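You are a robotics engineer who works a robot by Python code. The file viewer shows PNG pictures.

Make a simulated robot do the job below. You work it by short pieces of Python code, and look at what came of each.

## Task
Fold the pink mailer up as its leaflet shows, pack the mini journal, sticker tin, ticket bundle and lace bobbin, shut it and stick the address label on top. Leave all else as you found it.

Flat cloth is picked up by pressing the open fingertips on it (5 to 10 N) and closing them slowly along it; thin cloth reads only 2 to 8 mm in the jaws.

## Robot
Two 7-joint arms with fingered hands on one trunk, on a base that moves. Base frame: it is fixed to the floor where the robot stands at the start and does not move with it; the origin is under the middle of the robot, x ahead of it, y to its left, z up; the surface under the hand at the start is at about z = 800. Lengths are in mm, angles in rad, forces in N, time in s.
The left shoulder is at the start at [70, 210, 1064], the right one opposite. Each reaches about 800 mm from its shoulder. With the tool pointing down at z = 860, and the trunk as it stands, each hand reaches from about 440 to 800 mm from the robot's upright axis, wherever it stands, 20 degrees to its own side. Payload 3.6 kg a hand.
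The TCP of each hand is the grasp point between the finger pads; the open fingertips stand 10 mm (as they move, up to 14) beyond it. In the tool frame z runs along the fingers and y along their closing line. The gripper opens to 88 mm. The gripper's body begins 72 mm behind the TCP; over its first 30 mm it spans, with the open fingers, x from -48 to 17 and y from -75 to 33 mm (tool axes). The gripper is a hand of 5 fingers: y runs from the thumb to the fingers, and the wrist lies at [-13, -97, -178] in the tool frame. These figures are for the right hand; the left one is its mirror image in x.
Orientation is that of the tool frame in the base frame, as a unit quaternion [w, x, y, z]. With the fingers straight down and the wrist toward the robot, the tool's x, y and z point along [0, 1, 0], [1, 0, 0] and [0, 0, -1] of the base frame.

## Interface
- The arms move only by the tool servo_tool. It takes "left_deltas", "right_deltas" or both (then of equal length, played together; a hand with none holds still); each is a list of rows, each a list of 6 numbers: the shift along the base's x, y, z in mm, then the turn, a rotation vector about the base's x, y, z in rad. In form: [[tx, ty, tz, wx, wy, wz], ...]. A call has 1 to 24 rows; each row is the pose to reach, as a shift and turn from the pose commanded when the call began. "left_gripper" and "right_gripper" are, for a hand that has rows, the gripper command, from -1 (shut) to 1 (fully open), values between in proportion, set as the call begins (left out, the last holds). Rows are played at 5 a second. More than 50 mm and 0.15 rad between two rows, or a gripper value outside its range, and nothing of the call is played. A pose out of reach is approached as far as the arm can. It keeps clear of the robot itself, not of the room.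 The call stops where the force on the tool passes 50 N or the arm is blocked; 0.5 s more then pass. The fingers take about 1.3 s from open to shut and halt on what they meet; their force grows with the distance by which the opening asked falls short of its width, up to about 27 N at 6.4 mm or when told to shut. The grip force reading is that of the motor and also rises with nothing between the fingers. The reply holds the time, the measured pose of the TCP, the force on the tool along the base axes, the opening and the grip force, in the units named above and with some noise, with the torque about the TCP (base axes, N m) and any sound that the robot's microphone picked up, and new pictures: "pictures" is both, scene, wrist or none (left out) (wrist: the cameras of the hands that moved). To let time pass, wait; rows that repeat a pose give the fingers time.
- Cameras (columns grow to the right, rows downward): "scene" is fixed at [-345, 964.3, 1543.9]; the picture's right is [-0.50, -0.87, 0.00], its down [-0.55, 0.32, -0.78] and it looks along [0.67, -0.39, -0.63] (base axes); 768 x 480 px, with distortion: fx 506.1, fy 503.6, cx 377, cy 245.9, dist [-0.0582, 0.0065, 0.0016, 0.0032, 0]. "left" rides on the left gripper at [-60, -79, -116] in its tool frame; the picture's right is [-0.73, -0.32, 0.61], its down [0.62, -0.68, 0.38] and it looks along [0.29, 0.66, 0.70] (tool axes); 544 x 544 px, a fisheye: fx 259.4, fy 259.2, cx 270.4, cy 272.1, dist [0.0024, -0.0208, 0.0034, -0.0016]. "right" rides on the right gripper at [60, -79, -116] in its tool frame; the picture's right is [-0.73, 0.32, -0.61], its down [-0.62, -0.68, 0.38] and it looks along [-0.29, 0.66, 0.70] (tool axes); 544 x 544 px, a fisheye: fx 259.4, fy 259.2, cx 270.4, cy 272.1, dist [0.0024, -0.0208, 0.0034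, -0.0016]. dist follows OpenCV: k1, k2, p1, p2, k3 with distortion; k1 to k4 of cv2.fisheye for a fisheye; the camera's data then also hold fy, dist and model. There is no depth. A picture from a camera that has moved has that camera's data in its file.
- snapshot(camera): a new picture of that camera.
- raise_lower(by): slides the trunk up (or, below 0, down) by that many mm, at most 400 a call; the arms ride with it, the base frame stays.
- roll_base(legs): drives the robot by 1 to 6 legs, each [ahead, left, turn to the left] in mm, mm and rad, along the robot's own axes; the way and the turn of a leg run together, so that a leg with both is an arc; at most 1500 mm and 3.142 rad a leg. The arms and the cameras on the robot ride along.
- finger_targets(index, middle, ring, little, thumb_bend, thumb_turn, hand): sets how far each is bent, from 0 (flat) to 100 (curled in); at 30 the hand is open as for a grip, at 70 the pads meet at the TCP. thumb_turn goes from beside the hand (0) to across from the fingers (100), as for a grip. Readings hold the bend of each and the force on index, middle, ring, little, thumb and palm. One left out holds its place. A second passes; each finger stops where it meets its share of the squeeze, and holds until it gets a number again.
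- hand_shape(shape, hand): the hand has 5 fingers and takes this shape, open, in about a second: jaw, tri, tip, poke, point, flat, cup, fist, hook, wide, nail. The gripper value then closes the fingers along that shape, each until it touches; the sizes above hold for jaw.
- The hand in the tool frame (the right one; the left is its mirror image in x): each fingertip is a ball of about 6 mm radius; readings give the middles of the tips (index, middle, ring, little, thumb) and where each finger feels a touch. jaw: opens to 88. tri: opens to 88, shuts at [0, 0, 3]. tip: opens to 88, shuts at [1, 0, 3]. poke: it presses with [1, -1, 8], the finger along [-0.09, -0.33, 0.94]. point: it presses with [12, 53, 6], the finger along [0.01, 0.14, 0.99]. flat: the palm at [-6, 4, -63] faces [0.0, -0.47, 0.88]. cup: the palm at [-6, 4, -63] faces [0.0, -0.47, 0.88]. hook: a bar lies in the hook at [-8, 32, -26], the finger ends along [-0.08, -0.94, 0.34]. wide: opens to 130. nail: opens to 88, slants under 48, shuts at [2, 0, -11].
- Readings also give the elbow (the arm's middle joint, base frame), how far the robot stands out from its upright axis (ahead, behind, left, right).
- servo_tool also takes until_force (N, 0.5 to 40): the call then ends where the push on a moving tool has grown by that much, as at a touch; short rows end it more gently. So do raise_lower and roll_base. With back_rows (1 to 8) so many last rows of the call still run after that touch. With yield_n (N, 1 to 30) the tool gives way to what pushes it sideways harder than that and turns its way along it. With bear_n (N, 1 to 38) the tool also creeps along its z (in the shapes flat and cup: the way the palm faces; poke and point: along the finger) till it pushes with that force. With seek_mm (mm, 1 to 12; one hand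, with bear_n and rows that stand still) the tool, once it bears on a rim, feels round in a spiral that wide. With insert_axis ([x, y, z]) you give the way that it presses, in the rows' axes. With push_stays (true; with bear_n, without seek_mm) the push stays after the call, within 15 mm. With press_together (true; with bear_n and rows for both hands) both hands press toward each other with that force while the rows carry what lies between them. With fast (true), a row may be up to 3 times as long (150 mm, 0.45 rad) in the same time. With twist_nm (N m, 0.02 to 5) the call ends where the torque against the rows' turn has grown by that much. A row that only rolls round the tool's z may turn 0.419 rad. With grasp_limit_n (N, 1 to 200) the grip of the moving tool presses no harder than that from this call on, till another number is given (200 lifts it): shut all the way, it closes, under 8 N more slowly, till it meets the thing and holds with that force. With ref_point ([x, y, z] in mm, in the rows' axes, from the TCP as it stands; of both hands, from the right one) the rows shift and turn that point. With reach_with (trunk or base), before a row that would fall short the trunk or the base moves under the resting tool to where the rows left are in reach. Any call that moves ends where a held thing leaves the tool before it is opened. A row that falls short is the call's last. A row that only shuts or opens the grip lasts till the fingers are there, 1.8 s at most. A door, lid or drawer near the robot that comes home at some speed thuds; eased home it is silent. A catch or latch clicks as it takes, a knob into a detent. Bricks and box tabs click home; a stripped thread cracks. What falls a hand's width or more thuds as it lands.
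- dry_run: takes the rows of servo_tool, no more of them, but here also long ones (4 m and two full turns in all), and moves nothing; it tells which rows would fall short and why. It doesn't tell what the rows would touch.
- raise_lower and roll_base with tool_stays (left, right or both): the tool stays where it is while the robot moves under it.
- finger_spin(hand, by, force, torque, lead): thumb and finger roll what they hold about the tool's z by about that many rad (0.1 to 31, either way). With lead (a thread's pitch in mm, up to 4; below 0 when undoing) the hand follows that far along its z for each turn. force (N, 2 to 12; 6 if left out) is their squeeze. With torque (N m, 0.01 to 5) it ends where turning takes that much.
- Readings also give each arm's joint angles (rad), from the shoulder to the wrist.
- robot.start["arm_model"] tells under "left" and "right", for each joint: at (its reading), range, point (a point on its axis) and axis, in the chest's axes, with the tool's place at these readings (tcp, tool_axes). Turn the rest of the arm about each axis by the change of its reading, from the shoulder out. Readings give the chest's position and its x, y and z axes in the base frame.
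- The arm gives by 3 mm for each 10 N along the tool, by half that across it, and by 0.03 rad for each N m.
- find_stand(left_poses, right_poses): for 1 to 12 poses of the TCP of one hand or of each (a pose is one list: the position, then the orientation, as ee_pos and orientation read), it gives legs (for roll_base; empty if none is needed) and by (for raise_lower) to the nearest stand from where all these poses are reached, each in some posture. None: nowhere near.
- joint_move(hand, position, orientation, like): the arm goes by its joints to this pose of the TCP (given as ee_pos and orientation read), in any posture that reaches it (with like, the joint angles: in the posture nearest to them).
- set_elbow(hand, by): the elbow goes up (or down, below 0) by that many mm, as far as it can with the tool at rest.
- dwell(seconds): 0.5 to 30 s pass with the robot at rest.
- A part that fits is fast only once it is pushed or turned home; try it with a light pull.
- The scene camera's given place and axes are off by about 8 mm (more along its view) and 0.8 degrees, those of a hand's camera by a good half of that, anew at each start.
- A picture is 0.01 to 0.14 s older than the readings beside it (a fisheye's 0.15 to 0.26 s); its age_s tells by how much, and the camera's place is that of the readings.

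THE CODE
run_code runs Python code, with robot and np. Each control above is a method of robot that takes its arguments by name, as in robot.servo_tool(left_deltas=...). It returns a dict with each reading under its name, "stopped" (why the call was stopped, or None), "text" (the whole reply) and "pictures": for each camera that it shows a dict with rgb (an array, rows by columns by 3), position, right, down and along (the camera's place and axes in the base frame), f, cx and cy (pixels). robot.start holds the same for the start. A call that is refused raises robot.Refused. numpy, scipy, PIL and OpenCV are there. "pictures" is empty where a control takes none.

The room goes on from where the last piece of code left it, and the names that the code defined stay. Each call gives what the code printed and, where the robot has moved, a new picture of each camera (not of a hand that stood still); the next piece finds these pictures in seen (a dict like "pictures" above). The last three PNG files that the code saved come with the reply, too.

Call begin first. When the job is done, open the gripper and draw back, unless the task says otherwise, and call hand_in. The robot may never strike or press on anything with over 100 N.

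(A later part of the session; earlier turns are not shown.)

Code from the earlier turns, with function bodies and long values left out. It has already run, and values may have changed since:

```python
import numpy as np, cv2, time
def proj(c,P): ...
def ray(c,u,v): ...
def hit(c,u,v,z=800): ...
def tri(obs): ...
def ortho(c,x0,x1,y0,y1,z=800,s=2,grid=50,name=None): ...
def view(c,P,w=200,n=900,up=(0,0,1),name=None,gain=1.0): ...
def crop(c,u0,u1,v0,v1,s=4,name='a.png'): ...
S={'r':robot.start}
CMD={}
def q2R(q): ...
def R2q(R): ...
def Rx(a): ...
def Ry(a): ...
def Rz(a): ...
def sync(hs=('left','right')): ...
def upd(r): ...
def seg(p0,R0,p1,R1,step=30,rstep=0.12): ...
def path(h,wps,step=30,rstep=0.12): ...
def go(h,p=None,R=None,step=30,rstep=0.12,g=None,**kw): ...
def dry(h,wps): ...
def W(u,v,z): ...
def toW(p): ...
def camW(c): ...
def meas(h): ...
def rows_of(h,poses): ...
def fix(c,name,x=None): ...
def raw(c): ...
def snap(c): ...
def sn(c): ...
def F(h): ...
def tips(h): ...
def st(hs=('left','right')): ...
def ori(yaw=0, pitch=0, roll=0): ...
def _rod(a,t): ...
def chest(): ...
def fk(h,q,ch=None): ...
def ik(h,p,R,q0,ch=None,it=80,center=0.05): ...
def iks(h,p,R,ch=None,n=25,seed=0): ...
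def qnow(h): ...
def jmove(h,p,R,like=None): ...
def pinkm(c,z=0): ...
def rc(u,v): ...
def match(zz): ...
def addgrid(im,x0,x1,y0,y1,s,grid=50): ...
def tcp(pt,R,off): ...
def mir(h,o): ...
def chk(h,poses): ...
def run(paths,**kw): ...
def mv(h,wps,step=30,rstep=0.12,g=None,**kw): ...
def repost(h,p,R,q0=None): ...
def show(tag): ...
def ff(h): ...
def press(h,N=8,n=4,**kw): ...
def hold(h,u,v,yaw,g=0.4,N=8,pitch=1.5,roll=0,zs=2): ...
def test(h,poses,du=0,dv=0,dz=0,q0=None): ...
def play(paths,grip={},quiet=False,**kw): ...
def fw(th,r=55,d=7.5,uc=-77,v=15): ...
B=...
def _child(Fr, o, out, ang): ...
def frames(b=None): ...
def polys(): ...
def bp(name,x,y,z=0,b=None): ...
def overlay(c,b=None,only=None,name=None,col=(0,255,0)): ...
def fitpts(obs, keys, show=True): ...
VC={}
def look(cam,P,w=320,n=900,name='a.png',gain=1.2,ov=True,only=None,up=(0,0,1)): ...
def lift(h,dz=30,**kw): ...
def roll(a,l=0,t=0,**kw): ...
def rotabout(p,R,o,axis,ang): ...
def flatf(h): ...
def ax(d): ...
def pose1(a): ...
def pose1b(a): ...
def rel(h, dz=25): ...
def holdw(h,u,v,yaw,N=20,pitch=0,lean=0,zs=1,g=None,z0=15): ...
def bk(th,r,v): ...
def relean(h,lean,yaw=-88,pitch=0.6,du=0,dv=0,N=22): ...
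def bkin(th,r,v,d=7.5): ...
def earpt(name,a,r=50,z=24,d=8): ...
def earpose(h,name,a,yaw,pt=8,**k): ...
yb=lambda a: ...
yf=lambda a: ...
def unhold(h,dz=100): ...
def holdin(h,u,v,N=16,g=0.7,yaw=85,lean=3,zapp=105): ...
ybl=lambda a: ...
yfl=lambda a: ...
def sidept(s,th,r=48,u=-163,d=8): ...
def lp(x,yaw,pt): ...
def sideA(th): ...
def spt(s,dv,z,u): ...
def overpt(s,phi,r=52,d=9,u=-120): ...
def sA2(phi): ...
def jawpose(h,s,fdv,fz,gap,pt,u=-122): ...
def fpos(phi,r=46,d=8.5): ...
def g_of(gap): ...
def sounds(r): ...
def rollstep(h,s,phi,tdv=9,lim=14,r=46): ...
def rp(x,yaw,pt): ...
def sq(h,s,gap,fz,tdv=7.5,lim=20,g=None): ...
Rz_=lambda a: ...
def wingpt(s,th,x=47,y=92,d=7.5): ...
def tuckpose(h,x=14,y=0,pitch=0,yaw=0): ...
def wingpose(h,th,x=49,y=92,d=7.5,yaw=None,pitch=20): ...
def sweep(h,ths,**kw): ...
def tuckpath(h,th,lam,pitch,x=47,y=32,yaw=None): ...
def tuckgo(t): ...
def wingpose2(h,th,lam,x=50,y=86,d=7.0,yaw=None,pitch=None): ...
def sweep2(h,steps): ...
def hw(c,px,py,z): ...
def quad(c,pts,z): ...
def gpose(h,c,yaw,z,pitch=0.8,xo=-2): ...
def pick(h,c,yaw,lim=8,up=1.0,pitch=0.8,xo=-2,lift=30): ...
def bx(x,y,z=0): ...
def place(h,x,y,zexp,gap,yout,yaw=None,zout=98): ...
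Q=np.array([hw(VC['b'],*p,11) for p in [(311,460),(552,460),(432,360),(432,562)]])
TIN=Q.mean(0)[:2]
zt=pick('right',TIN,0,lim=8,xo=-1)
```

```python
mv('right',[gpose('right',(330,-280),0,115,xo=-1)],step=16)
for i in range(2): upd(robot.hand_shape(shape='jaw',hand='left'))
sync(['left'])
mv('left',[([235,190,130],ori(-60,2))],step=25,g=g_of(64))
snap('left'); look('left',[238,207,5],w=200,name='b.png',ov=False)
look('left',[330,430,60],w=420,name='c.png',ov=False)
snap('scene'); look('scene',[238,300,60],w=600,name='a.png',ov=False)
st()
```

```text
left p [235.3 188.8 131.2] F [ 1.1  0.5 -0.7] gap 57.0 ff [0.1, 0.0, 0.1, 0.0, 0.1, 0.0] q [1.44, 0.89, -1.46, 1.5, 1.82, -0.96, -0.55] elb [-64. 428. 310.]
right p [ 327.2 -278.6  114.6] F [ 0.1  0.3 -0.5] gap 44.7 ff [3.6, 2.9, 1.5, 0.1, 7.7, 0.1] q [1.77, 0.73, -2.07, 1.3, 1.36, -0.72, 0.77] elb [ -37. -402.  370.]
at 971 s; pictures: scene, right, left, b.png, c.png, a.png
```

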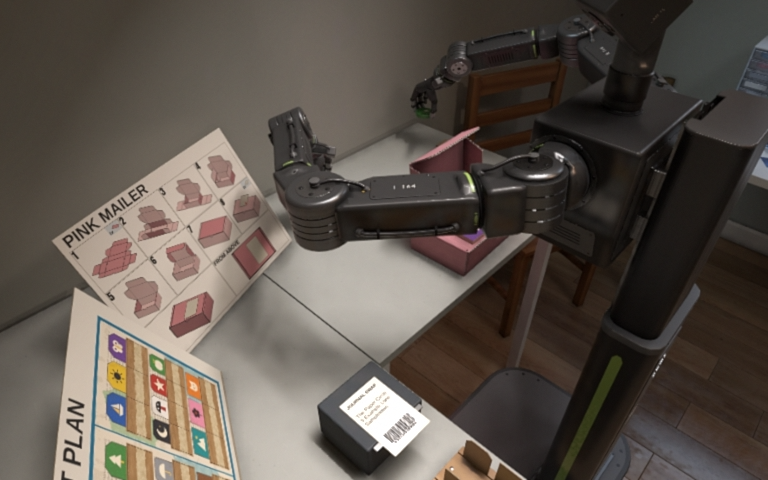

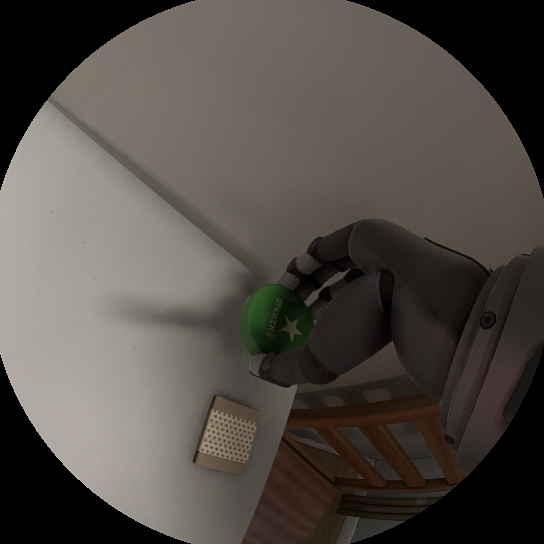

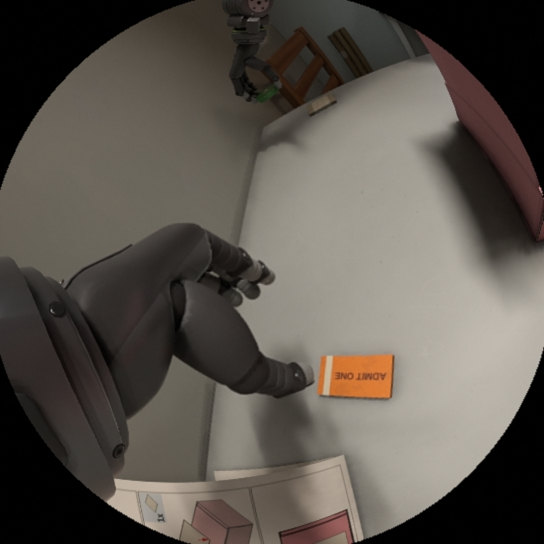

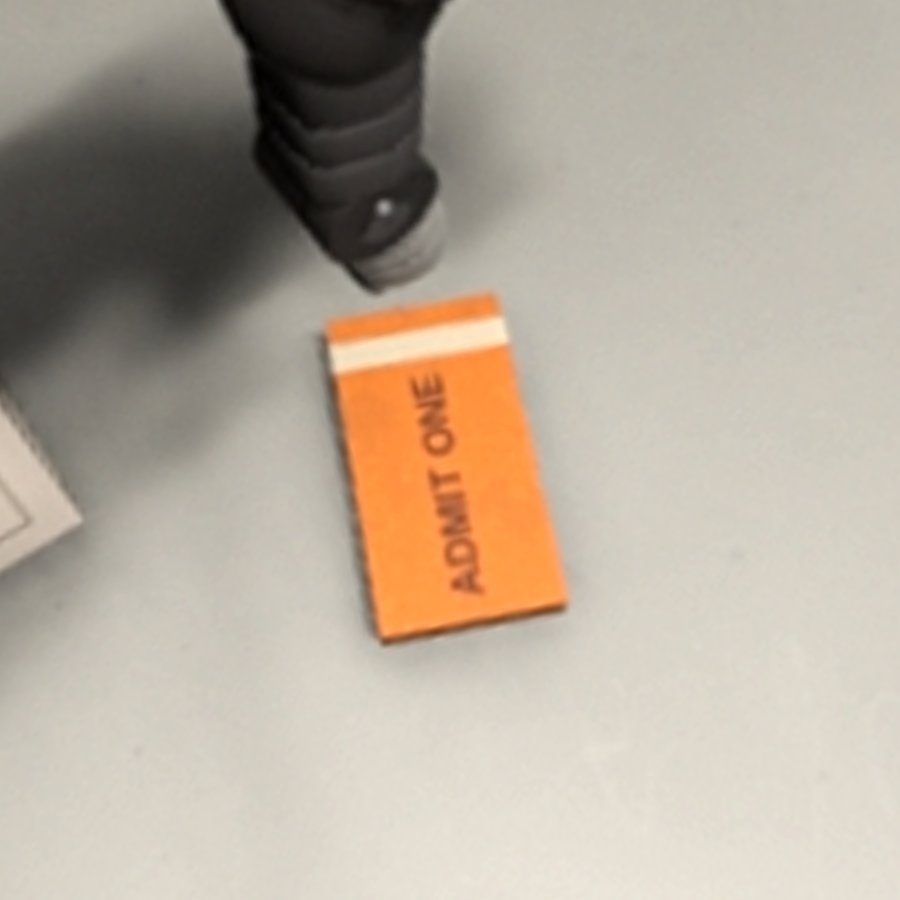

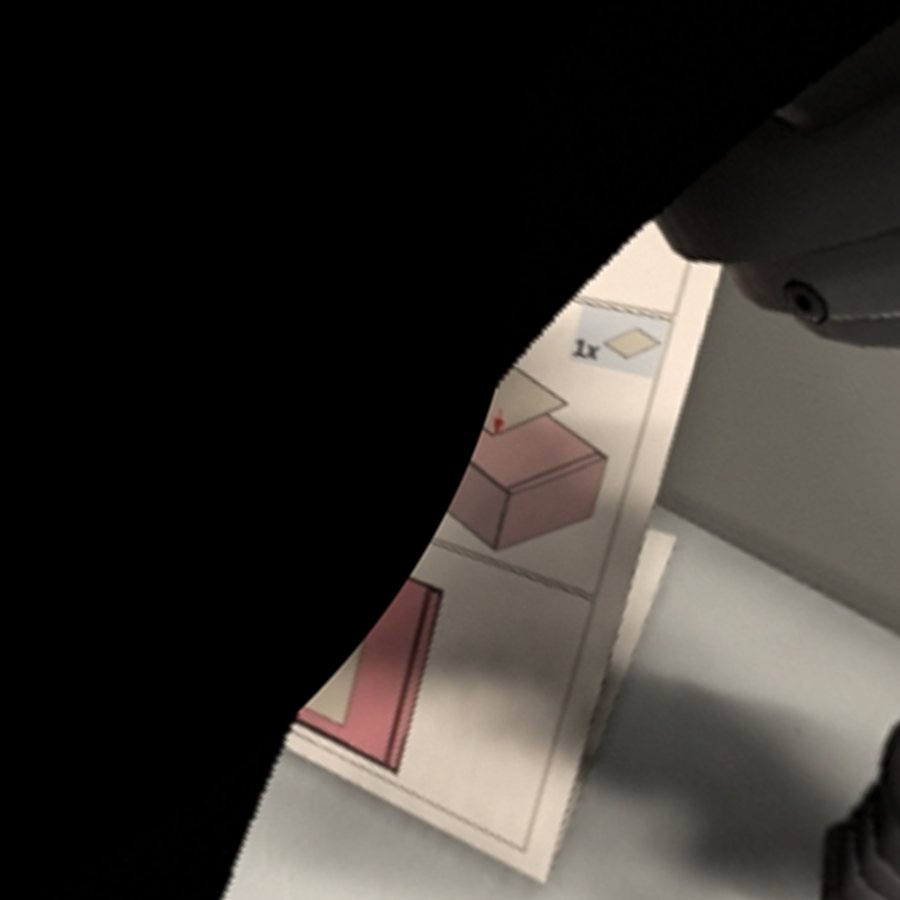

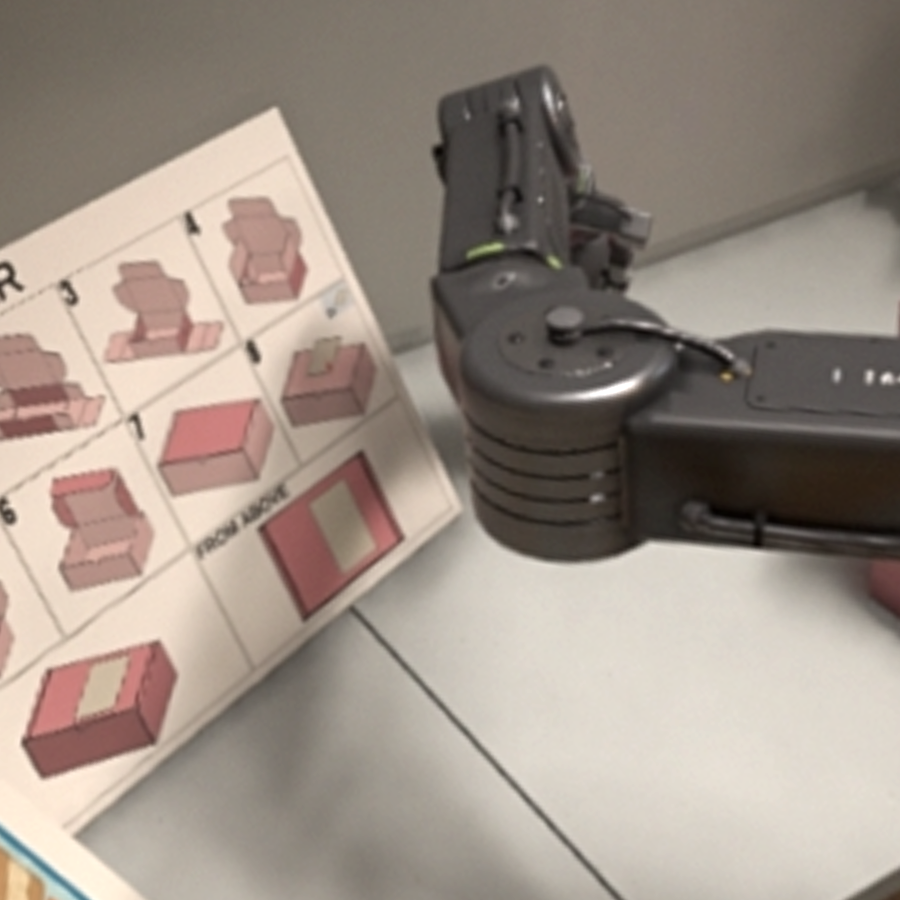

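```python
quad(VC['b'],[(326,324),(494,293),(567,603),(381,638)],7); print(hw(VC['b'],383,645,0),hw(VC['b'],567,610,0))
br=hw(VC['c'],546,883,0); print('board BR',br,hw(VC['a'],462,515,0),'BL',hw(VC['a'],75,835,0))
print(tri([(VC['c'],672,320),(VC['a'],343,283)]), tri([(VC['c'],592,600),(VC['a'],403,398)]))
```

```text
z 7 centre [236.1 209.4   7. ] len [39.6, 75.0, 39.6, 74.3] dir [-92.4, 176.8, 86.6, -3.2]
[200.  231.2   0. ] [197.7 191.1   0. ]
board BR [244.  289.1   0. ] [237.9 289.8   0. ] BL [114.4 627.7  -0. ]
(array([324.5, 328.5, 157.9]), [2.800543182233414, 2.8005431822335023]) (array([280. , 311.8,  84.4]), [2.6037515818725905, 2.603751581872648])
at 971 s; pictures: none, as the robot has not moved
```

```python
TK=np.array([236.1,209.4])
test('left',[gpose('left',TK,-90,60),gpose('left',TK,-90,10)],q0=S['r']['left_joint angles'])
mv('left',[gpose('left',TK+[-10,-8],-80,90),gpose('left',TK,-90,34)],step=14,g=g_of(58))
snap('left'); look('left',[TK[0],TK[1],5],w=180,name='b.png',ov=False)
snap('right'); look('right',[260,280,100],w=520,name='c.png',ov=False)
st(); print(tips('left'))
```

```text
left 0 0 0 
   [1.39 0.72 -1.59 1.09 2.17 -1.20 -1.38] e0 m0.22 elb[-30, 387, 291]
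   [1.27 0.67 -1.52 0.99 2.13 -1.17 -1.46] e0 m0.24 elb[-29, 374, 261]
left p [234.6 209.   34.6] F [-0.3 -0.4  0.4] gap 60.8 ff [0.1, 0.1, 0.0, 0.0, 0.1, 0.0] q [1.27, 0.7, -1.43, 1.06, 2.06, -1.23, -1.38] elb [-37. 384. 263.]
right p [ 327.4 -278.7  114.3] F [0.3 0.  0.5] gap 45.3 ff [3.6, 3.0, 1.6, 0.0, 7.6, 0.0] q [1.78, 0.73, -2.07, 1.31, 1.36, -0.72, 0.76] elb [ -35. -399.  373.]
[[229.3 173.4  31. ]
 [243.6 173.8  32.2]
 [257.7 173.5  35.7]
 [270.6 170.9  46.6]
 [234.3 245.8  30.9]]
at 974 s; pictures: scene, left, b.png, c.png
```

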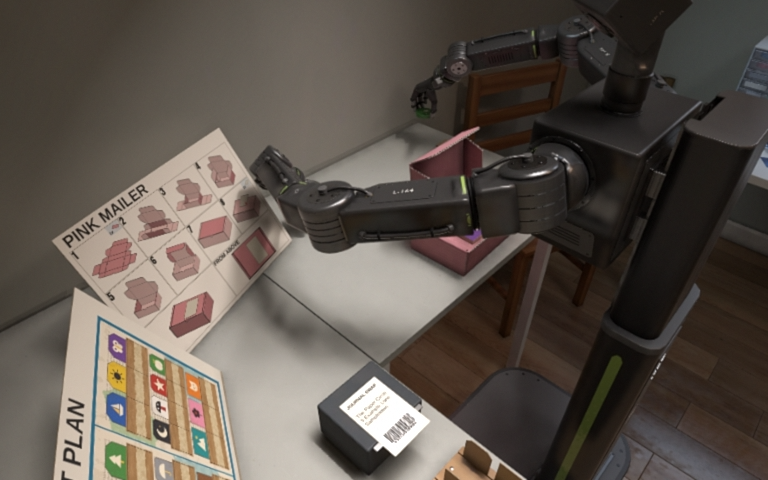

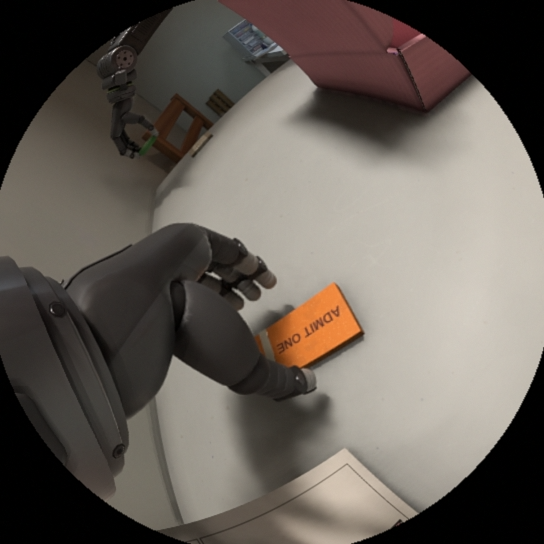

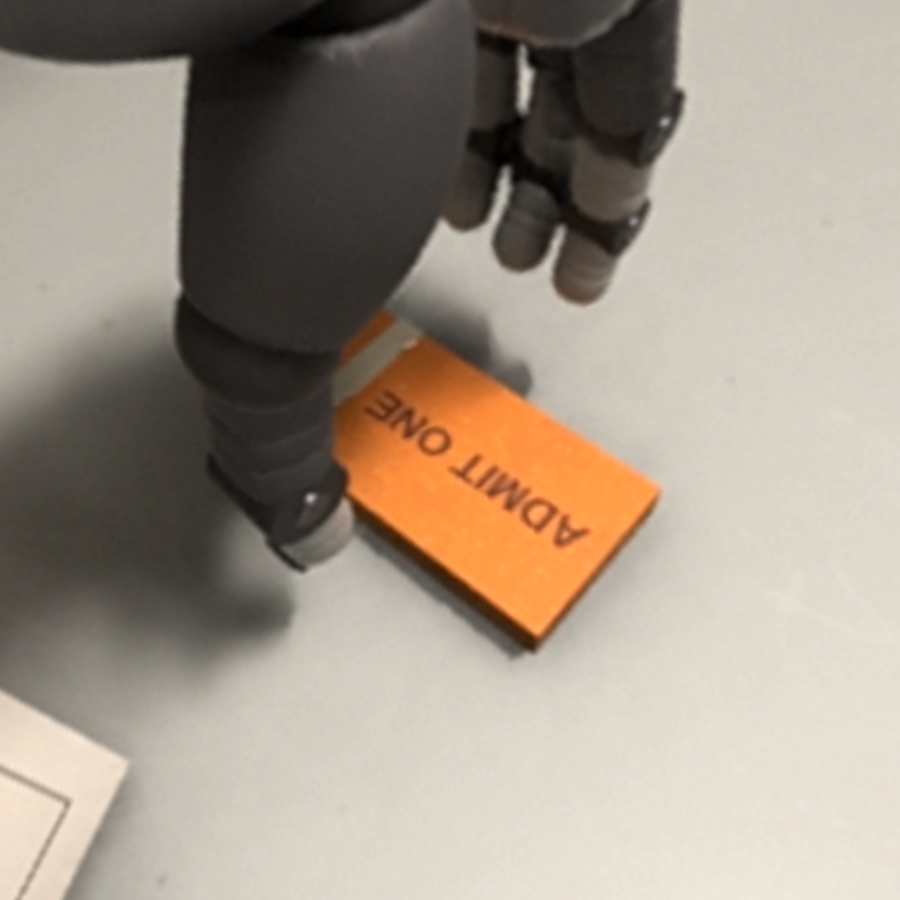

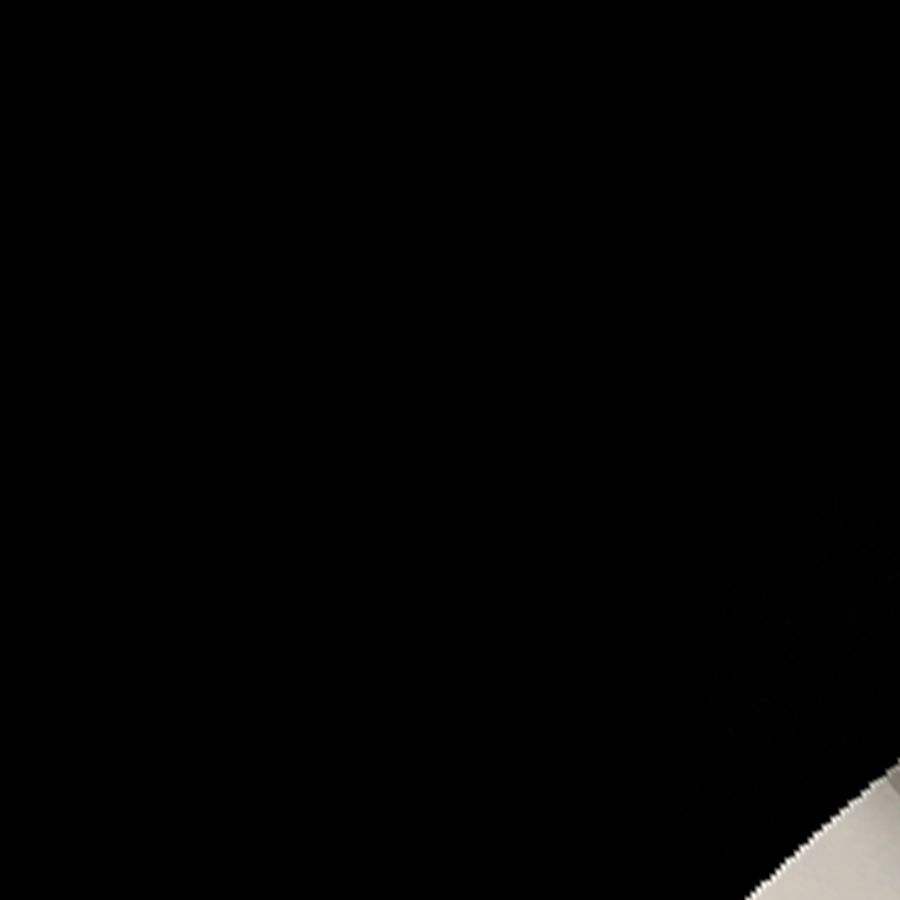

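```python
print(hw(VC['b'],536,640,7),hw(VC['b'],536,653,0),hw(VC['b'],661,492,7))
def pick(h,c,yaw,lim=8,up=0.0,pitch=0.8,xo=-2,lift=30,N=3.0):
    p,R=gpose(h,c,yaw,0,pitch,xo)
    r=go(h,p+[0,0,3],step=3,until_force=N)
    print('touch',meas(h)[0],tips(h)[[0,1,4],2],F(h),ff(h))
    sync([h]); q,_=CMD[h]; q=np.array([p[0],p[1],q[2]+up])
    r=play({h:[(q,R)]*2})
    r=play({h:[(q,R)]*9},grip={h:-1},grasp_limit_n=lim)
    print('closed',r[h+'_finger_gap'],tips(h)[[0,1,4]].ravel(),F(h),ff(h))
    r=play({h:seg(q,R,q+[0,0,lift],R,8)})
    print('lifted',r[h+'_finger_gap'],F(h),ff(h))
    return q[2]
zk=pick('left',TK,-90,lim=7,lift=24)
snap('left'); look('left',meas('left')[0],w=180,name='b.png',ov=False)
snap('scene'); look('scene',meas('left')[0],w=260,name='a.png',ov=False)
```

```text
[199.6 233.3   7. ] [199.4 232.7   0. ] [197.  194.2   7. ]
touch [235.9 208.8   9.8] [6.1 7.2 6.2] [-0.8  0.9  0.1] [0.  0.  0.  0.1 0.4 0. ]
closed 34.0 [229.5 187.5   7.4 242.7 186.7   8.  232.8 235.7   7. ] [-0.5  0.   0. ] [3.3 2.2 1.3 0.1 6.8 0.1]
lifted 34.3 [ 0.6 -0.5  0. ] [3.2 2.2 1.2 0.  6.6 0.1]
at 981 s; pictures: scene, left, b.png, a.png
```

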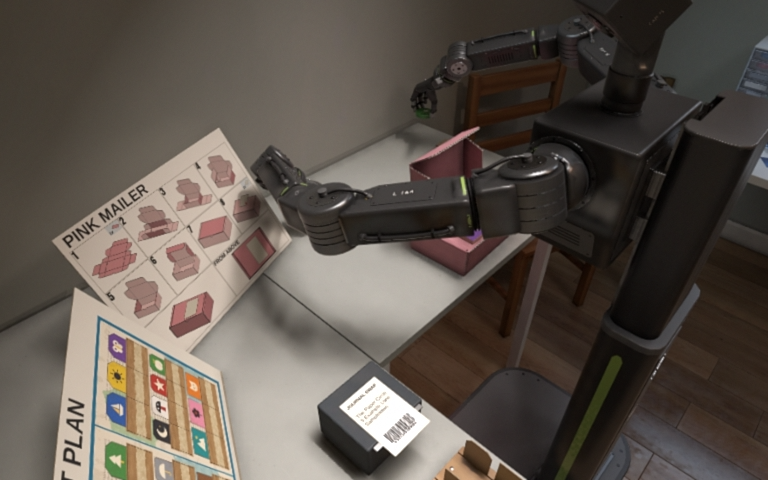

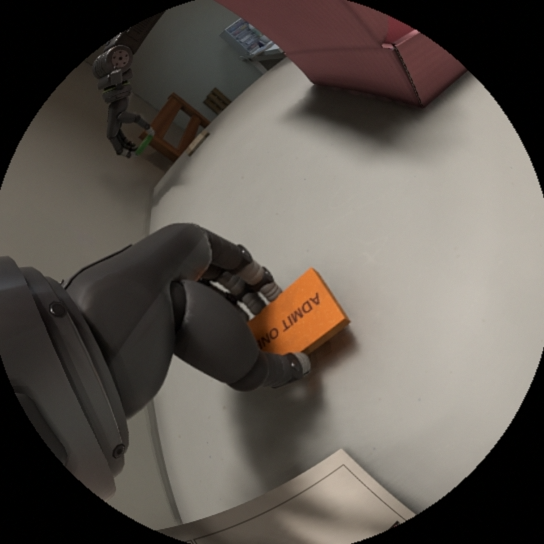

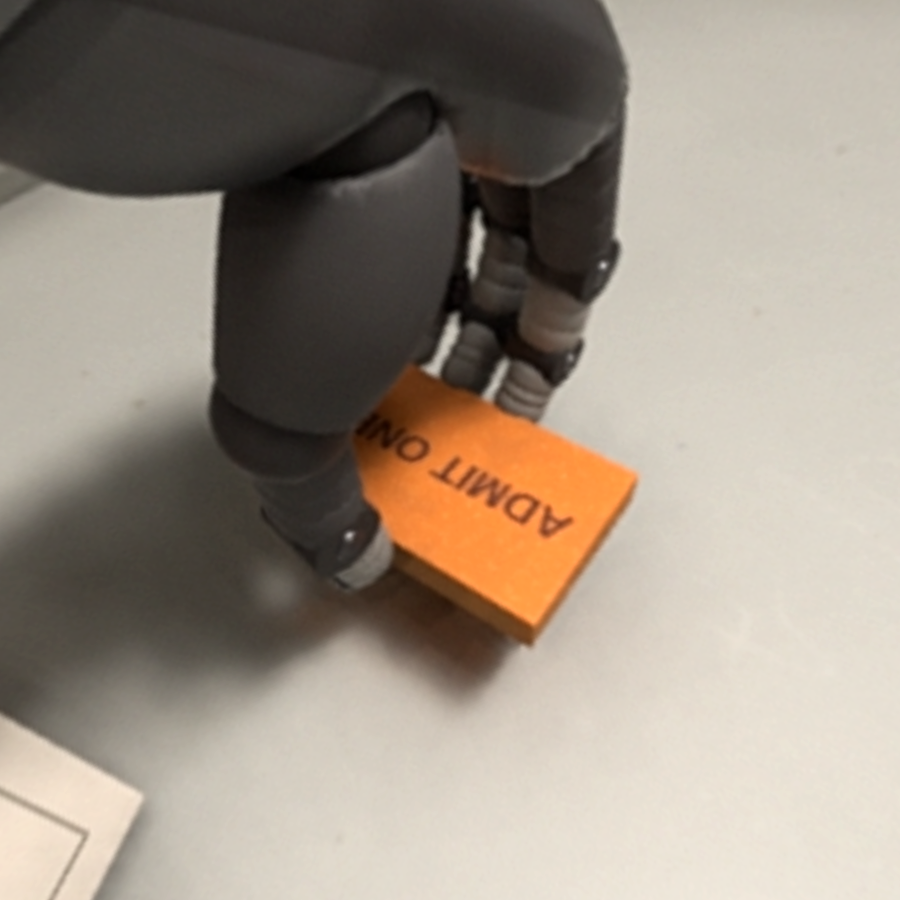

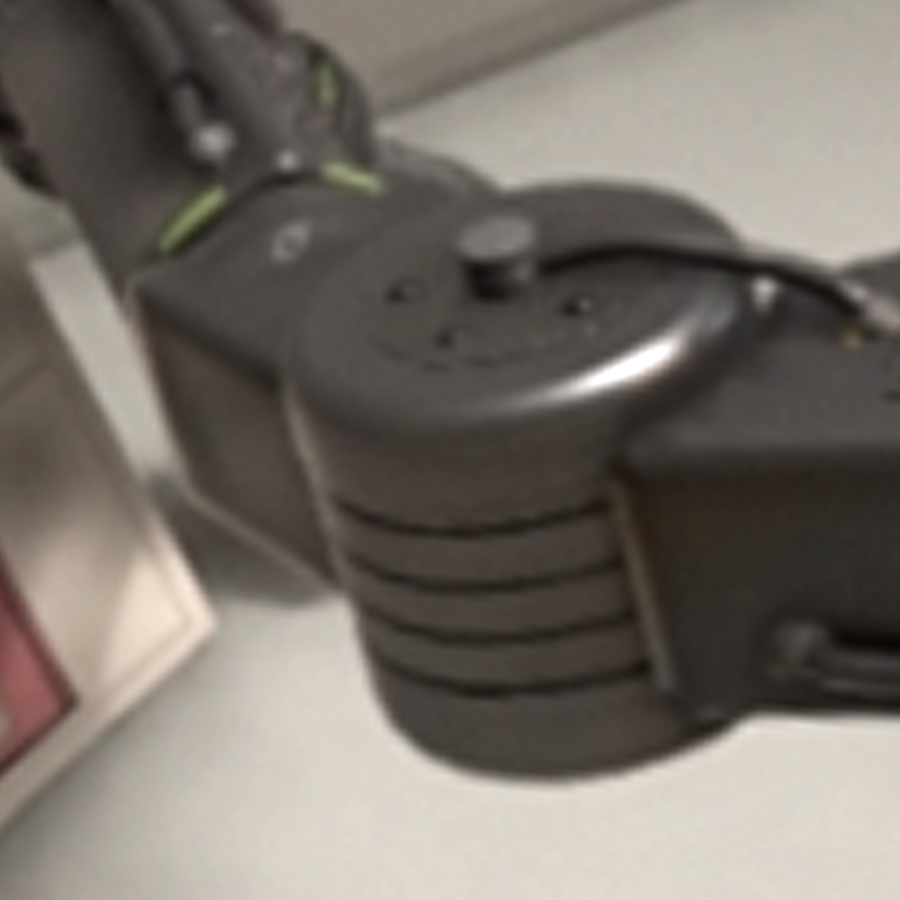

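```python
mv('left',[gpose('left',(215,205),-78,80),gpose('left',(170,230),-50,110)],step=14,rstep=0.08)
roll(-205,5,0)
upd(robot.raise_lower(by=25)); sync()
print(S['r']['right_finger_gap'],S['r']['left_finger_gap'])
r=mv('right',[gpose('right',(-20,-270),15,115,xo=-1),gpose('right',(-78,-190),15,110,xo=-1),gpose('right',bx(-40,-28),B['yaw']+4,105,xo=-1),gpose('right',bx(-2,-26),B['yaw'],98,xo=-1)],step=16,rstep=0.08)
print(r['right_finger_gap'],F('right'),ff('right'))
snap('right'); look('right',bx(0,-30,40),w=260,name='b.png')
snap('left'); look('left',bx(0,-30,60),w=340,name='c.png')
st()
```

```text
base [-550.2    3.9] -0.1 None
45.4 34.7
45.0 [ 0.4 -0.1  0.3] [3.9 3.1 0.8 0.  7.3 0.1]
left p [-35.7 234.9 135.1] F [ 0.  -0.3  0.2] gap 34.3 ff [3.6, 2.3, 0.8, 0.0, 6.5, 0.0] q [1.36, 1.16, -1.47, 1.86, 1.61, -0.85, -0.24] elb [-335.  482.  336.]
right p [-38.8 -25.3  97.1] F [ 0.4 -0.1  0.3] gap 45.0 ff [3.9, 3.1, 0.8, 0.0, 7.3, 0.1] q [1.64, 0.45, -1.93, 1.93, 0.81, -1.22, 1.67] elb [-194. -317.  373.]
at 994 s; pictures: scene, right, left, b.png, c.png
```

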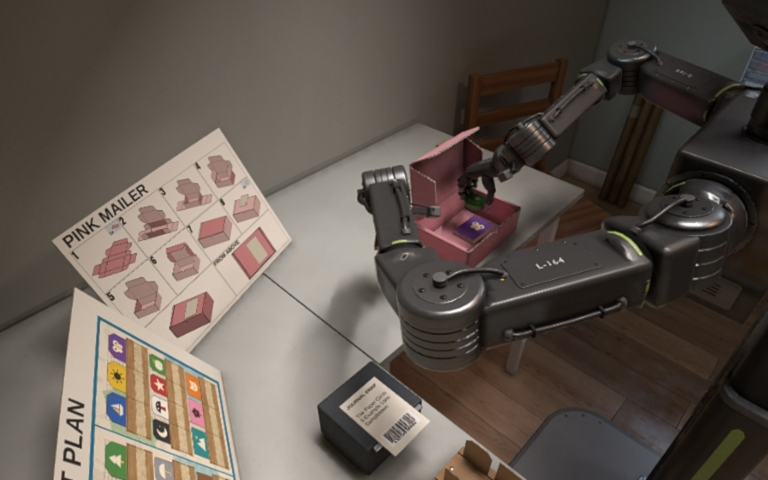

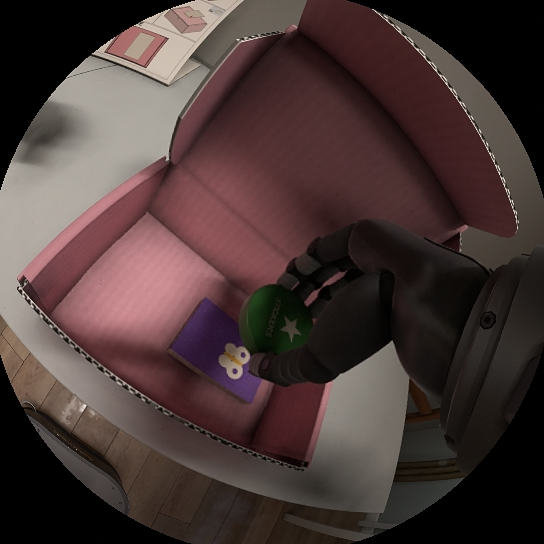

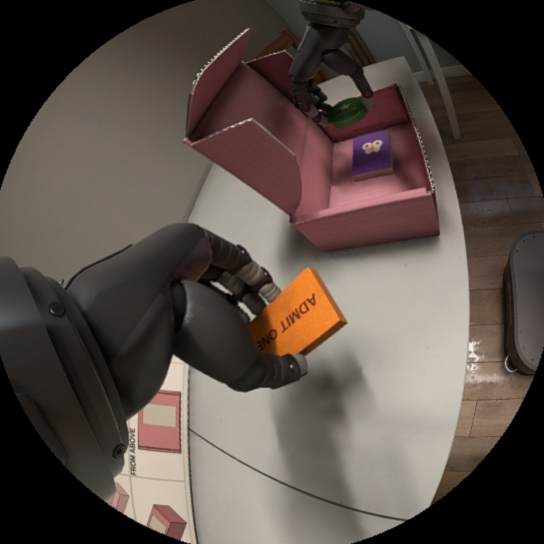

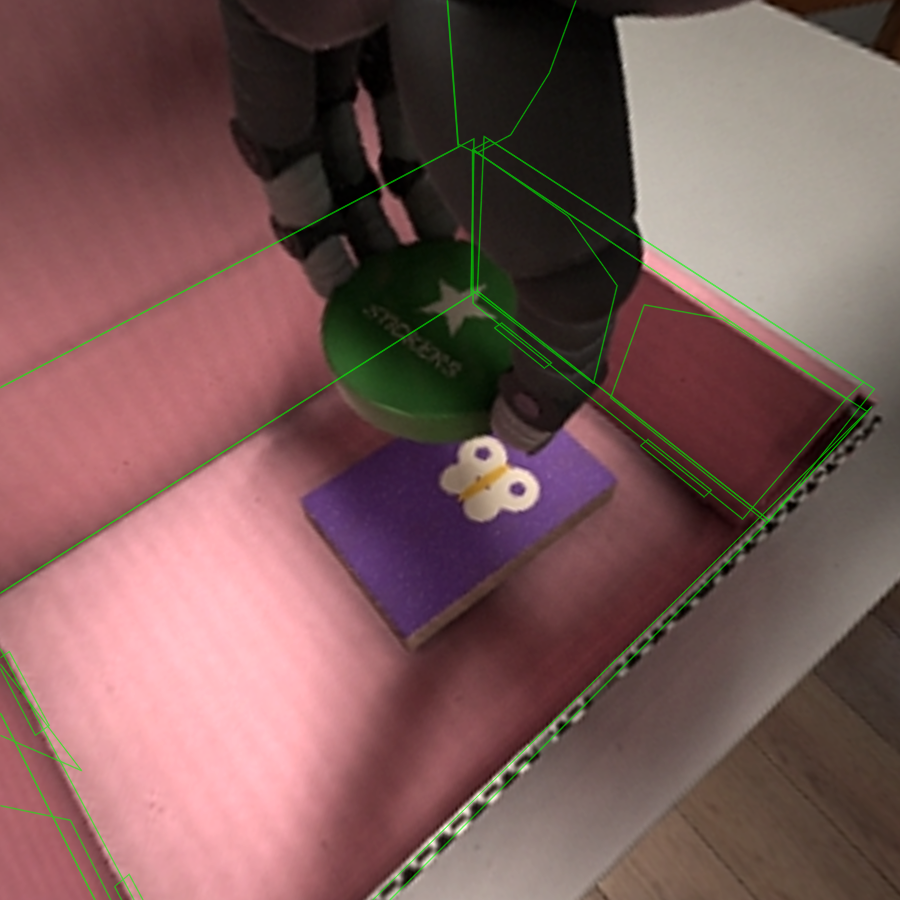

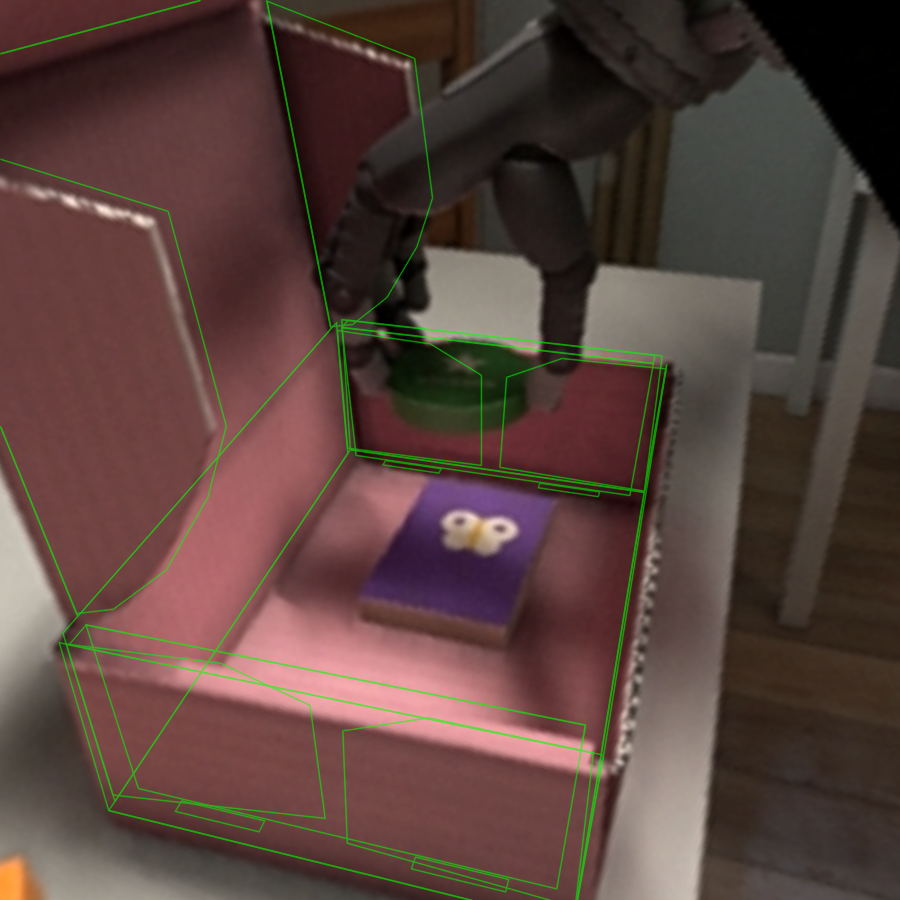

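```python
def place(h,x,y,zexp,gap,yout,yaw=None,zout=98,N=2.8,xo=-2):
    yaw=B['yaw'] if yaw is None else yaw
    r=mv(h,[gpose(h,bx(x,yout),yaw,zexp+22,xo=xo),gpose(h,bx(x,y),yaw,zexp+8,xo=xo)],step=10)
    print('low',F(h),ff(h),r[h+'_finger_gap'])
    p,R=gpose(h,bx(x,y),yaw,zexp-5,xo=xo)
    r=go(h,p,step=2,until_force=N)
    print('down',meas(h)[0],F(h),ff(h))
    sync([h]); p,R=CMD[h]
    r=play({h:[(p,R)]*5},grip={h:g_of(gap)},grasp_limit_n=20)
    print('open',r[h+'_finger_gap'],F(h),ff(h))
    rel(h,22)
    mv(h,[gpose(h,bx(x,yout),yaw,meas(h)[0][2]+10,xo=xo),gpose(h,bx(x-2,yout),yaw,zout,xo=xo)],step=12)
place('right',0,-33,zt+14,64,-26,xo=-1)
mv('right',[gpose('right',bx(-46,-28),B['yaw']+4,105),gpose('right',(-82,-190),22,115),gpose('right',(-30,-260),45,130)],step=20)
snap('right'); look('right',bx(0,0,40),w=340,name='b.png')
snap('left'); look('left',bx(0,0,40),w=300,name='c.png')
st()
```

```text
low [-0.7 -0.7  0.1] [3.8 3.1 0.9 0.  7.4 0.1] 44.9
down [-38.  -33.6  27.8] [0.3 0.6 0.7] [3.8 3.1 0.9 0.1 7.5 0. ]
open 65.2 [ 0.2 -0.9  0.3] [0.  0.  0.1 0.  0.1 0.1]
left p [-37.3 234.3 136.1] F [-0.2 -0.1 -0.2] gap 33.9 ff [3.3, 3.2, 0.9, 0.0, 6.8, 0.0] q [1.35, 1.16, -1.46, 1.85, 1.6, -0.86, -0.24] elb [-337.  483.  335.]
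right p [ -31.7 -258.6  129.4] F [ 0.7  0.1 -0.3] gap 65.2 ff [0.0, 0.1, 0.0, 0.0, 0.0, 0.0] q [1.87, 1.15, -2.12, 1.82, 1.79, -0.62, -0.27] elb [-340. -478.  391.]
at 1008 s; pictures: scene, right, b.png, c.png
```

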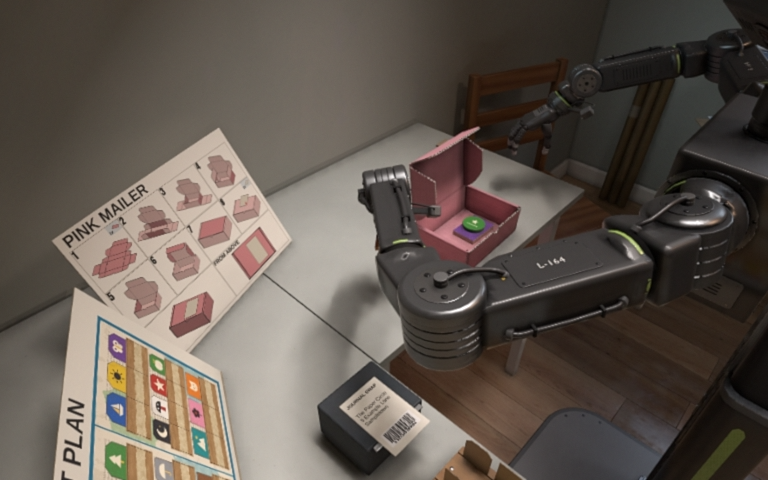

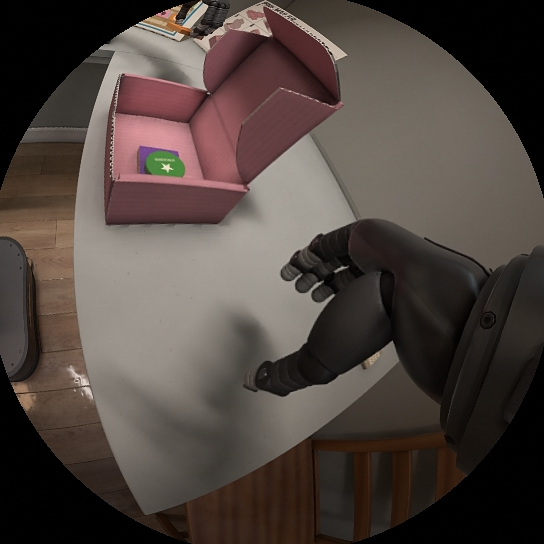

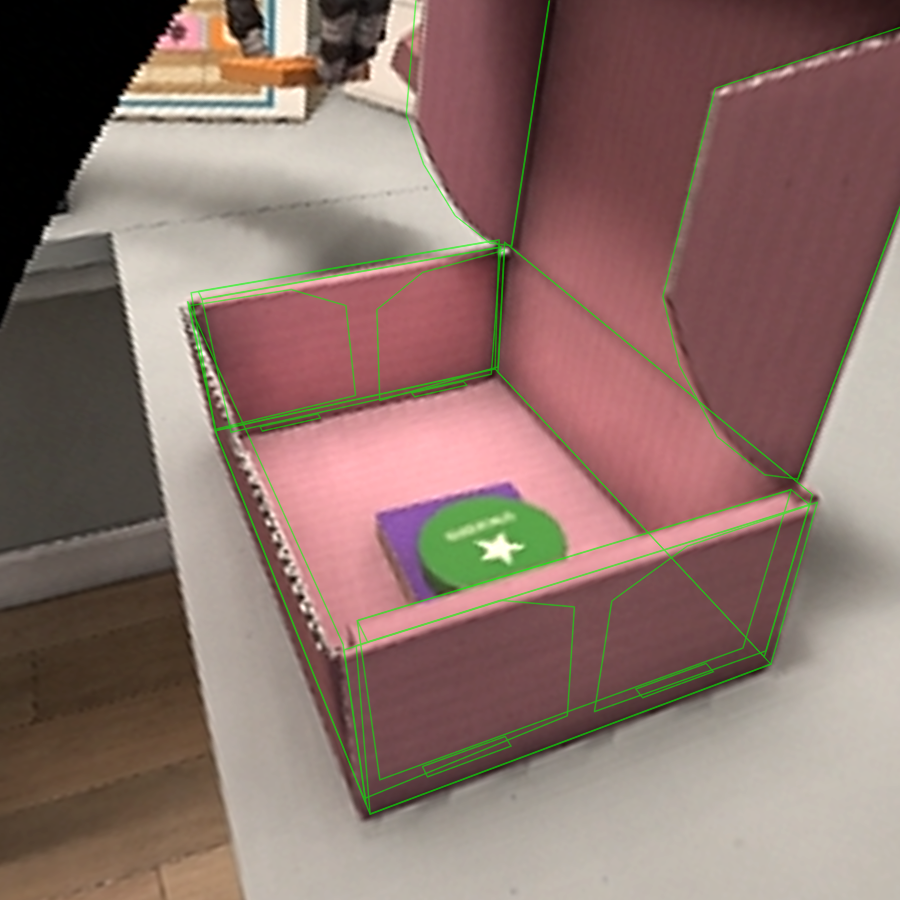

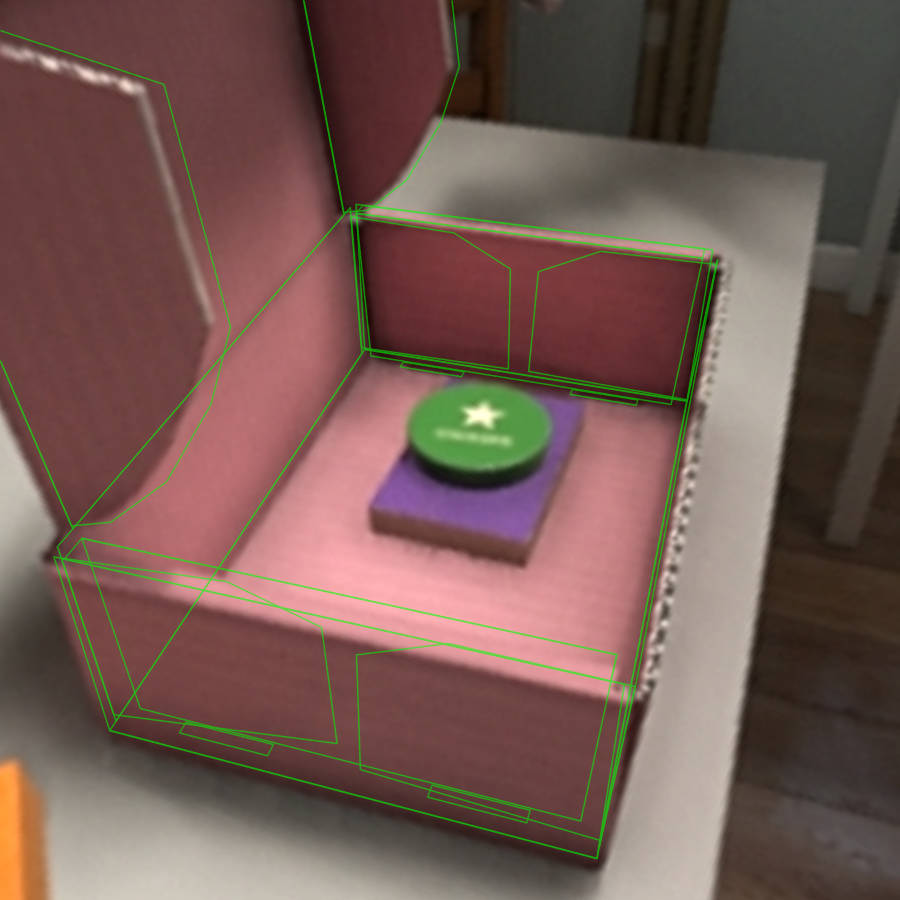

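```python
O,Rb=frames()['base']
for pt in [(371,507),(531,541)]: print(Rb.T@(hw(VC['c'],*pt,14)-O))
yw=B['yaw']-5
r=mv('left',[gpose('left',(-75,200),-30,120),gpose('left',(-82,140),-12,110),gpose('left',bx(-40,36),yw,105),gpose('left',bx(-8,36),yw,98)],step=14,rstep=0.07)
print(r['left_finger_gap'],F('left'),ff('left'))
r=mv('left',[gpose('left',bx(-6,38),yw,50),gpose('left',bx(-5,47),yw,34)],step=10)
print(r['left_finger_gap'],F('left'),ff('left'))
snap('left'); look('left',bx(0,30,20),w=240,name='c.png')
snap('right'); look('right',bx(0,40,70),w=300,name='b.png')
st(['left'])
```

```text
[26.5  7.  13. ]
[-31.    8.3  13. ]
34.3 [0.3 0.6 0.2] [3.9 3.2 0.5 0.1 7.3 0.1]
32.2 [-0.  -0.8 -0.7] [3.1 2.9 0.5 0.  6.5 0.1]
left p [-48.1  42.   34.7] F [-0.  -0.8 -0.7] gap 32.2 ff [3.1, 2.9, 0.5, 0.0, 6.5, 0.1] q [1.51, 0.43, -2.04, 1.88, 0.63, -1.16, 1.79] elb [-192.  317.  343.]
at 1015 s; pictures: scene, left, c.png, b.png
```

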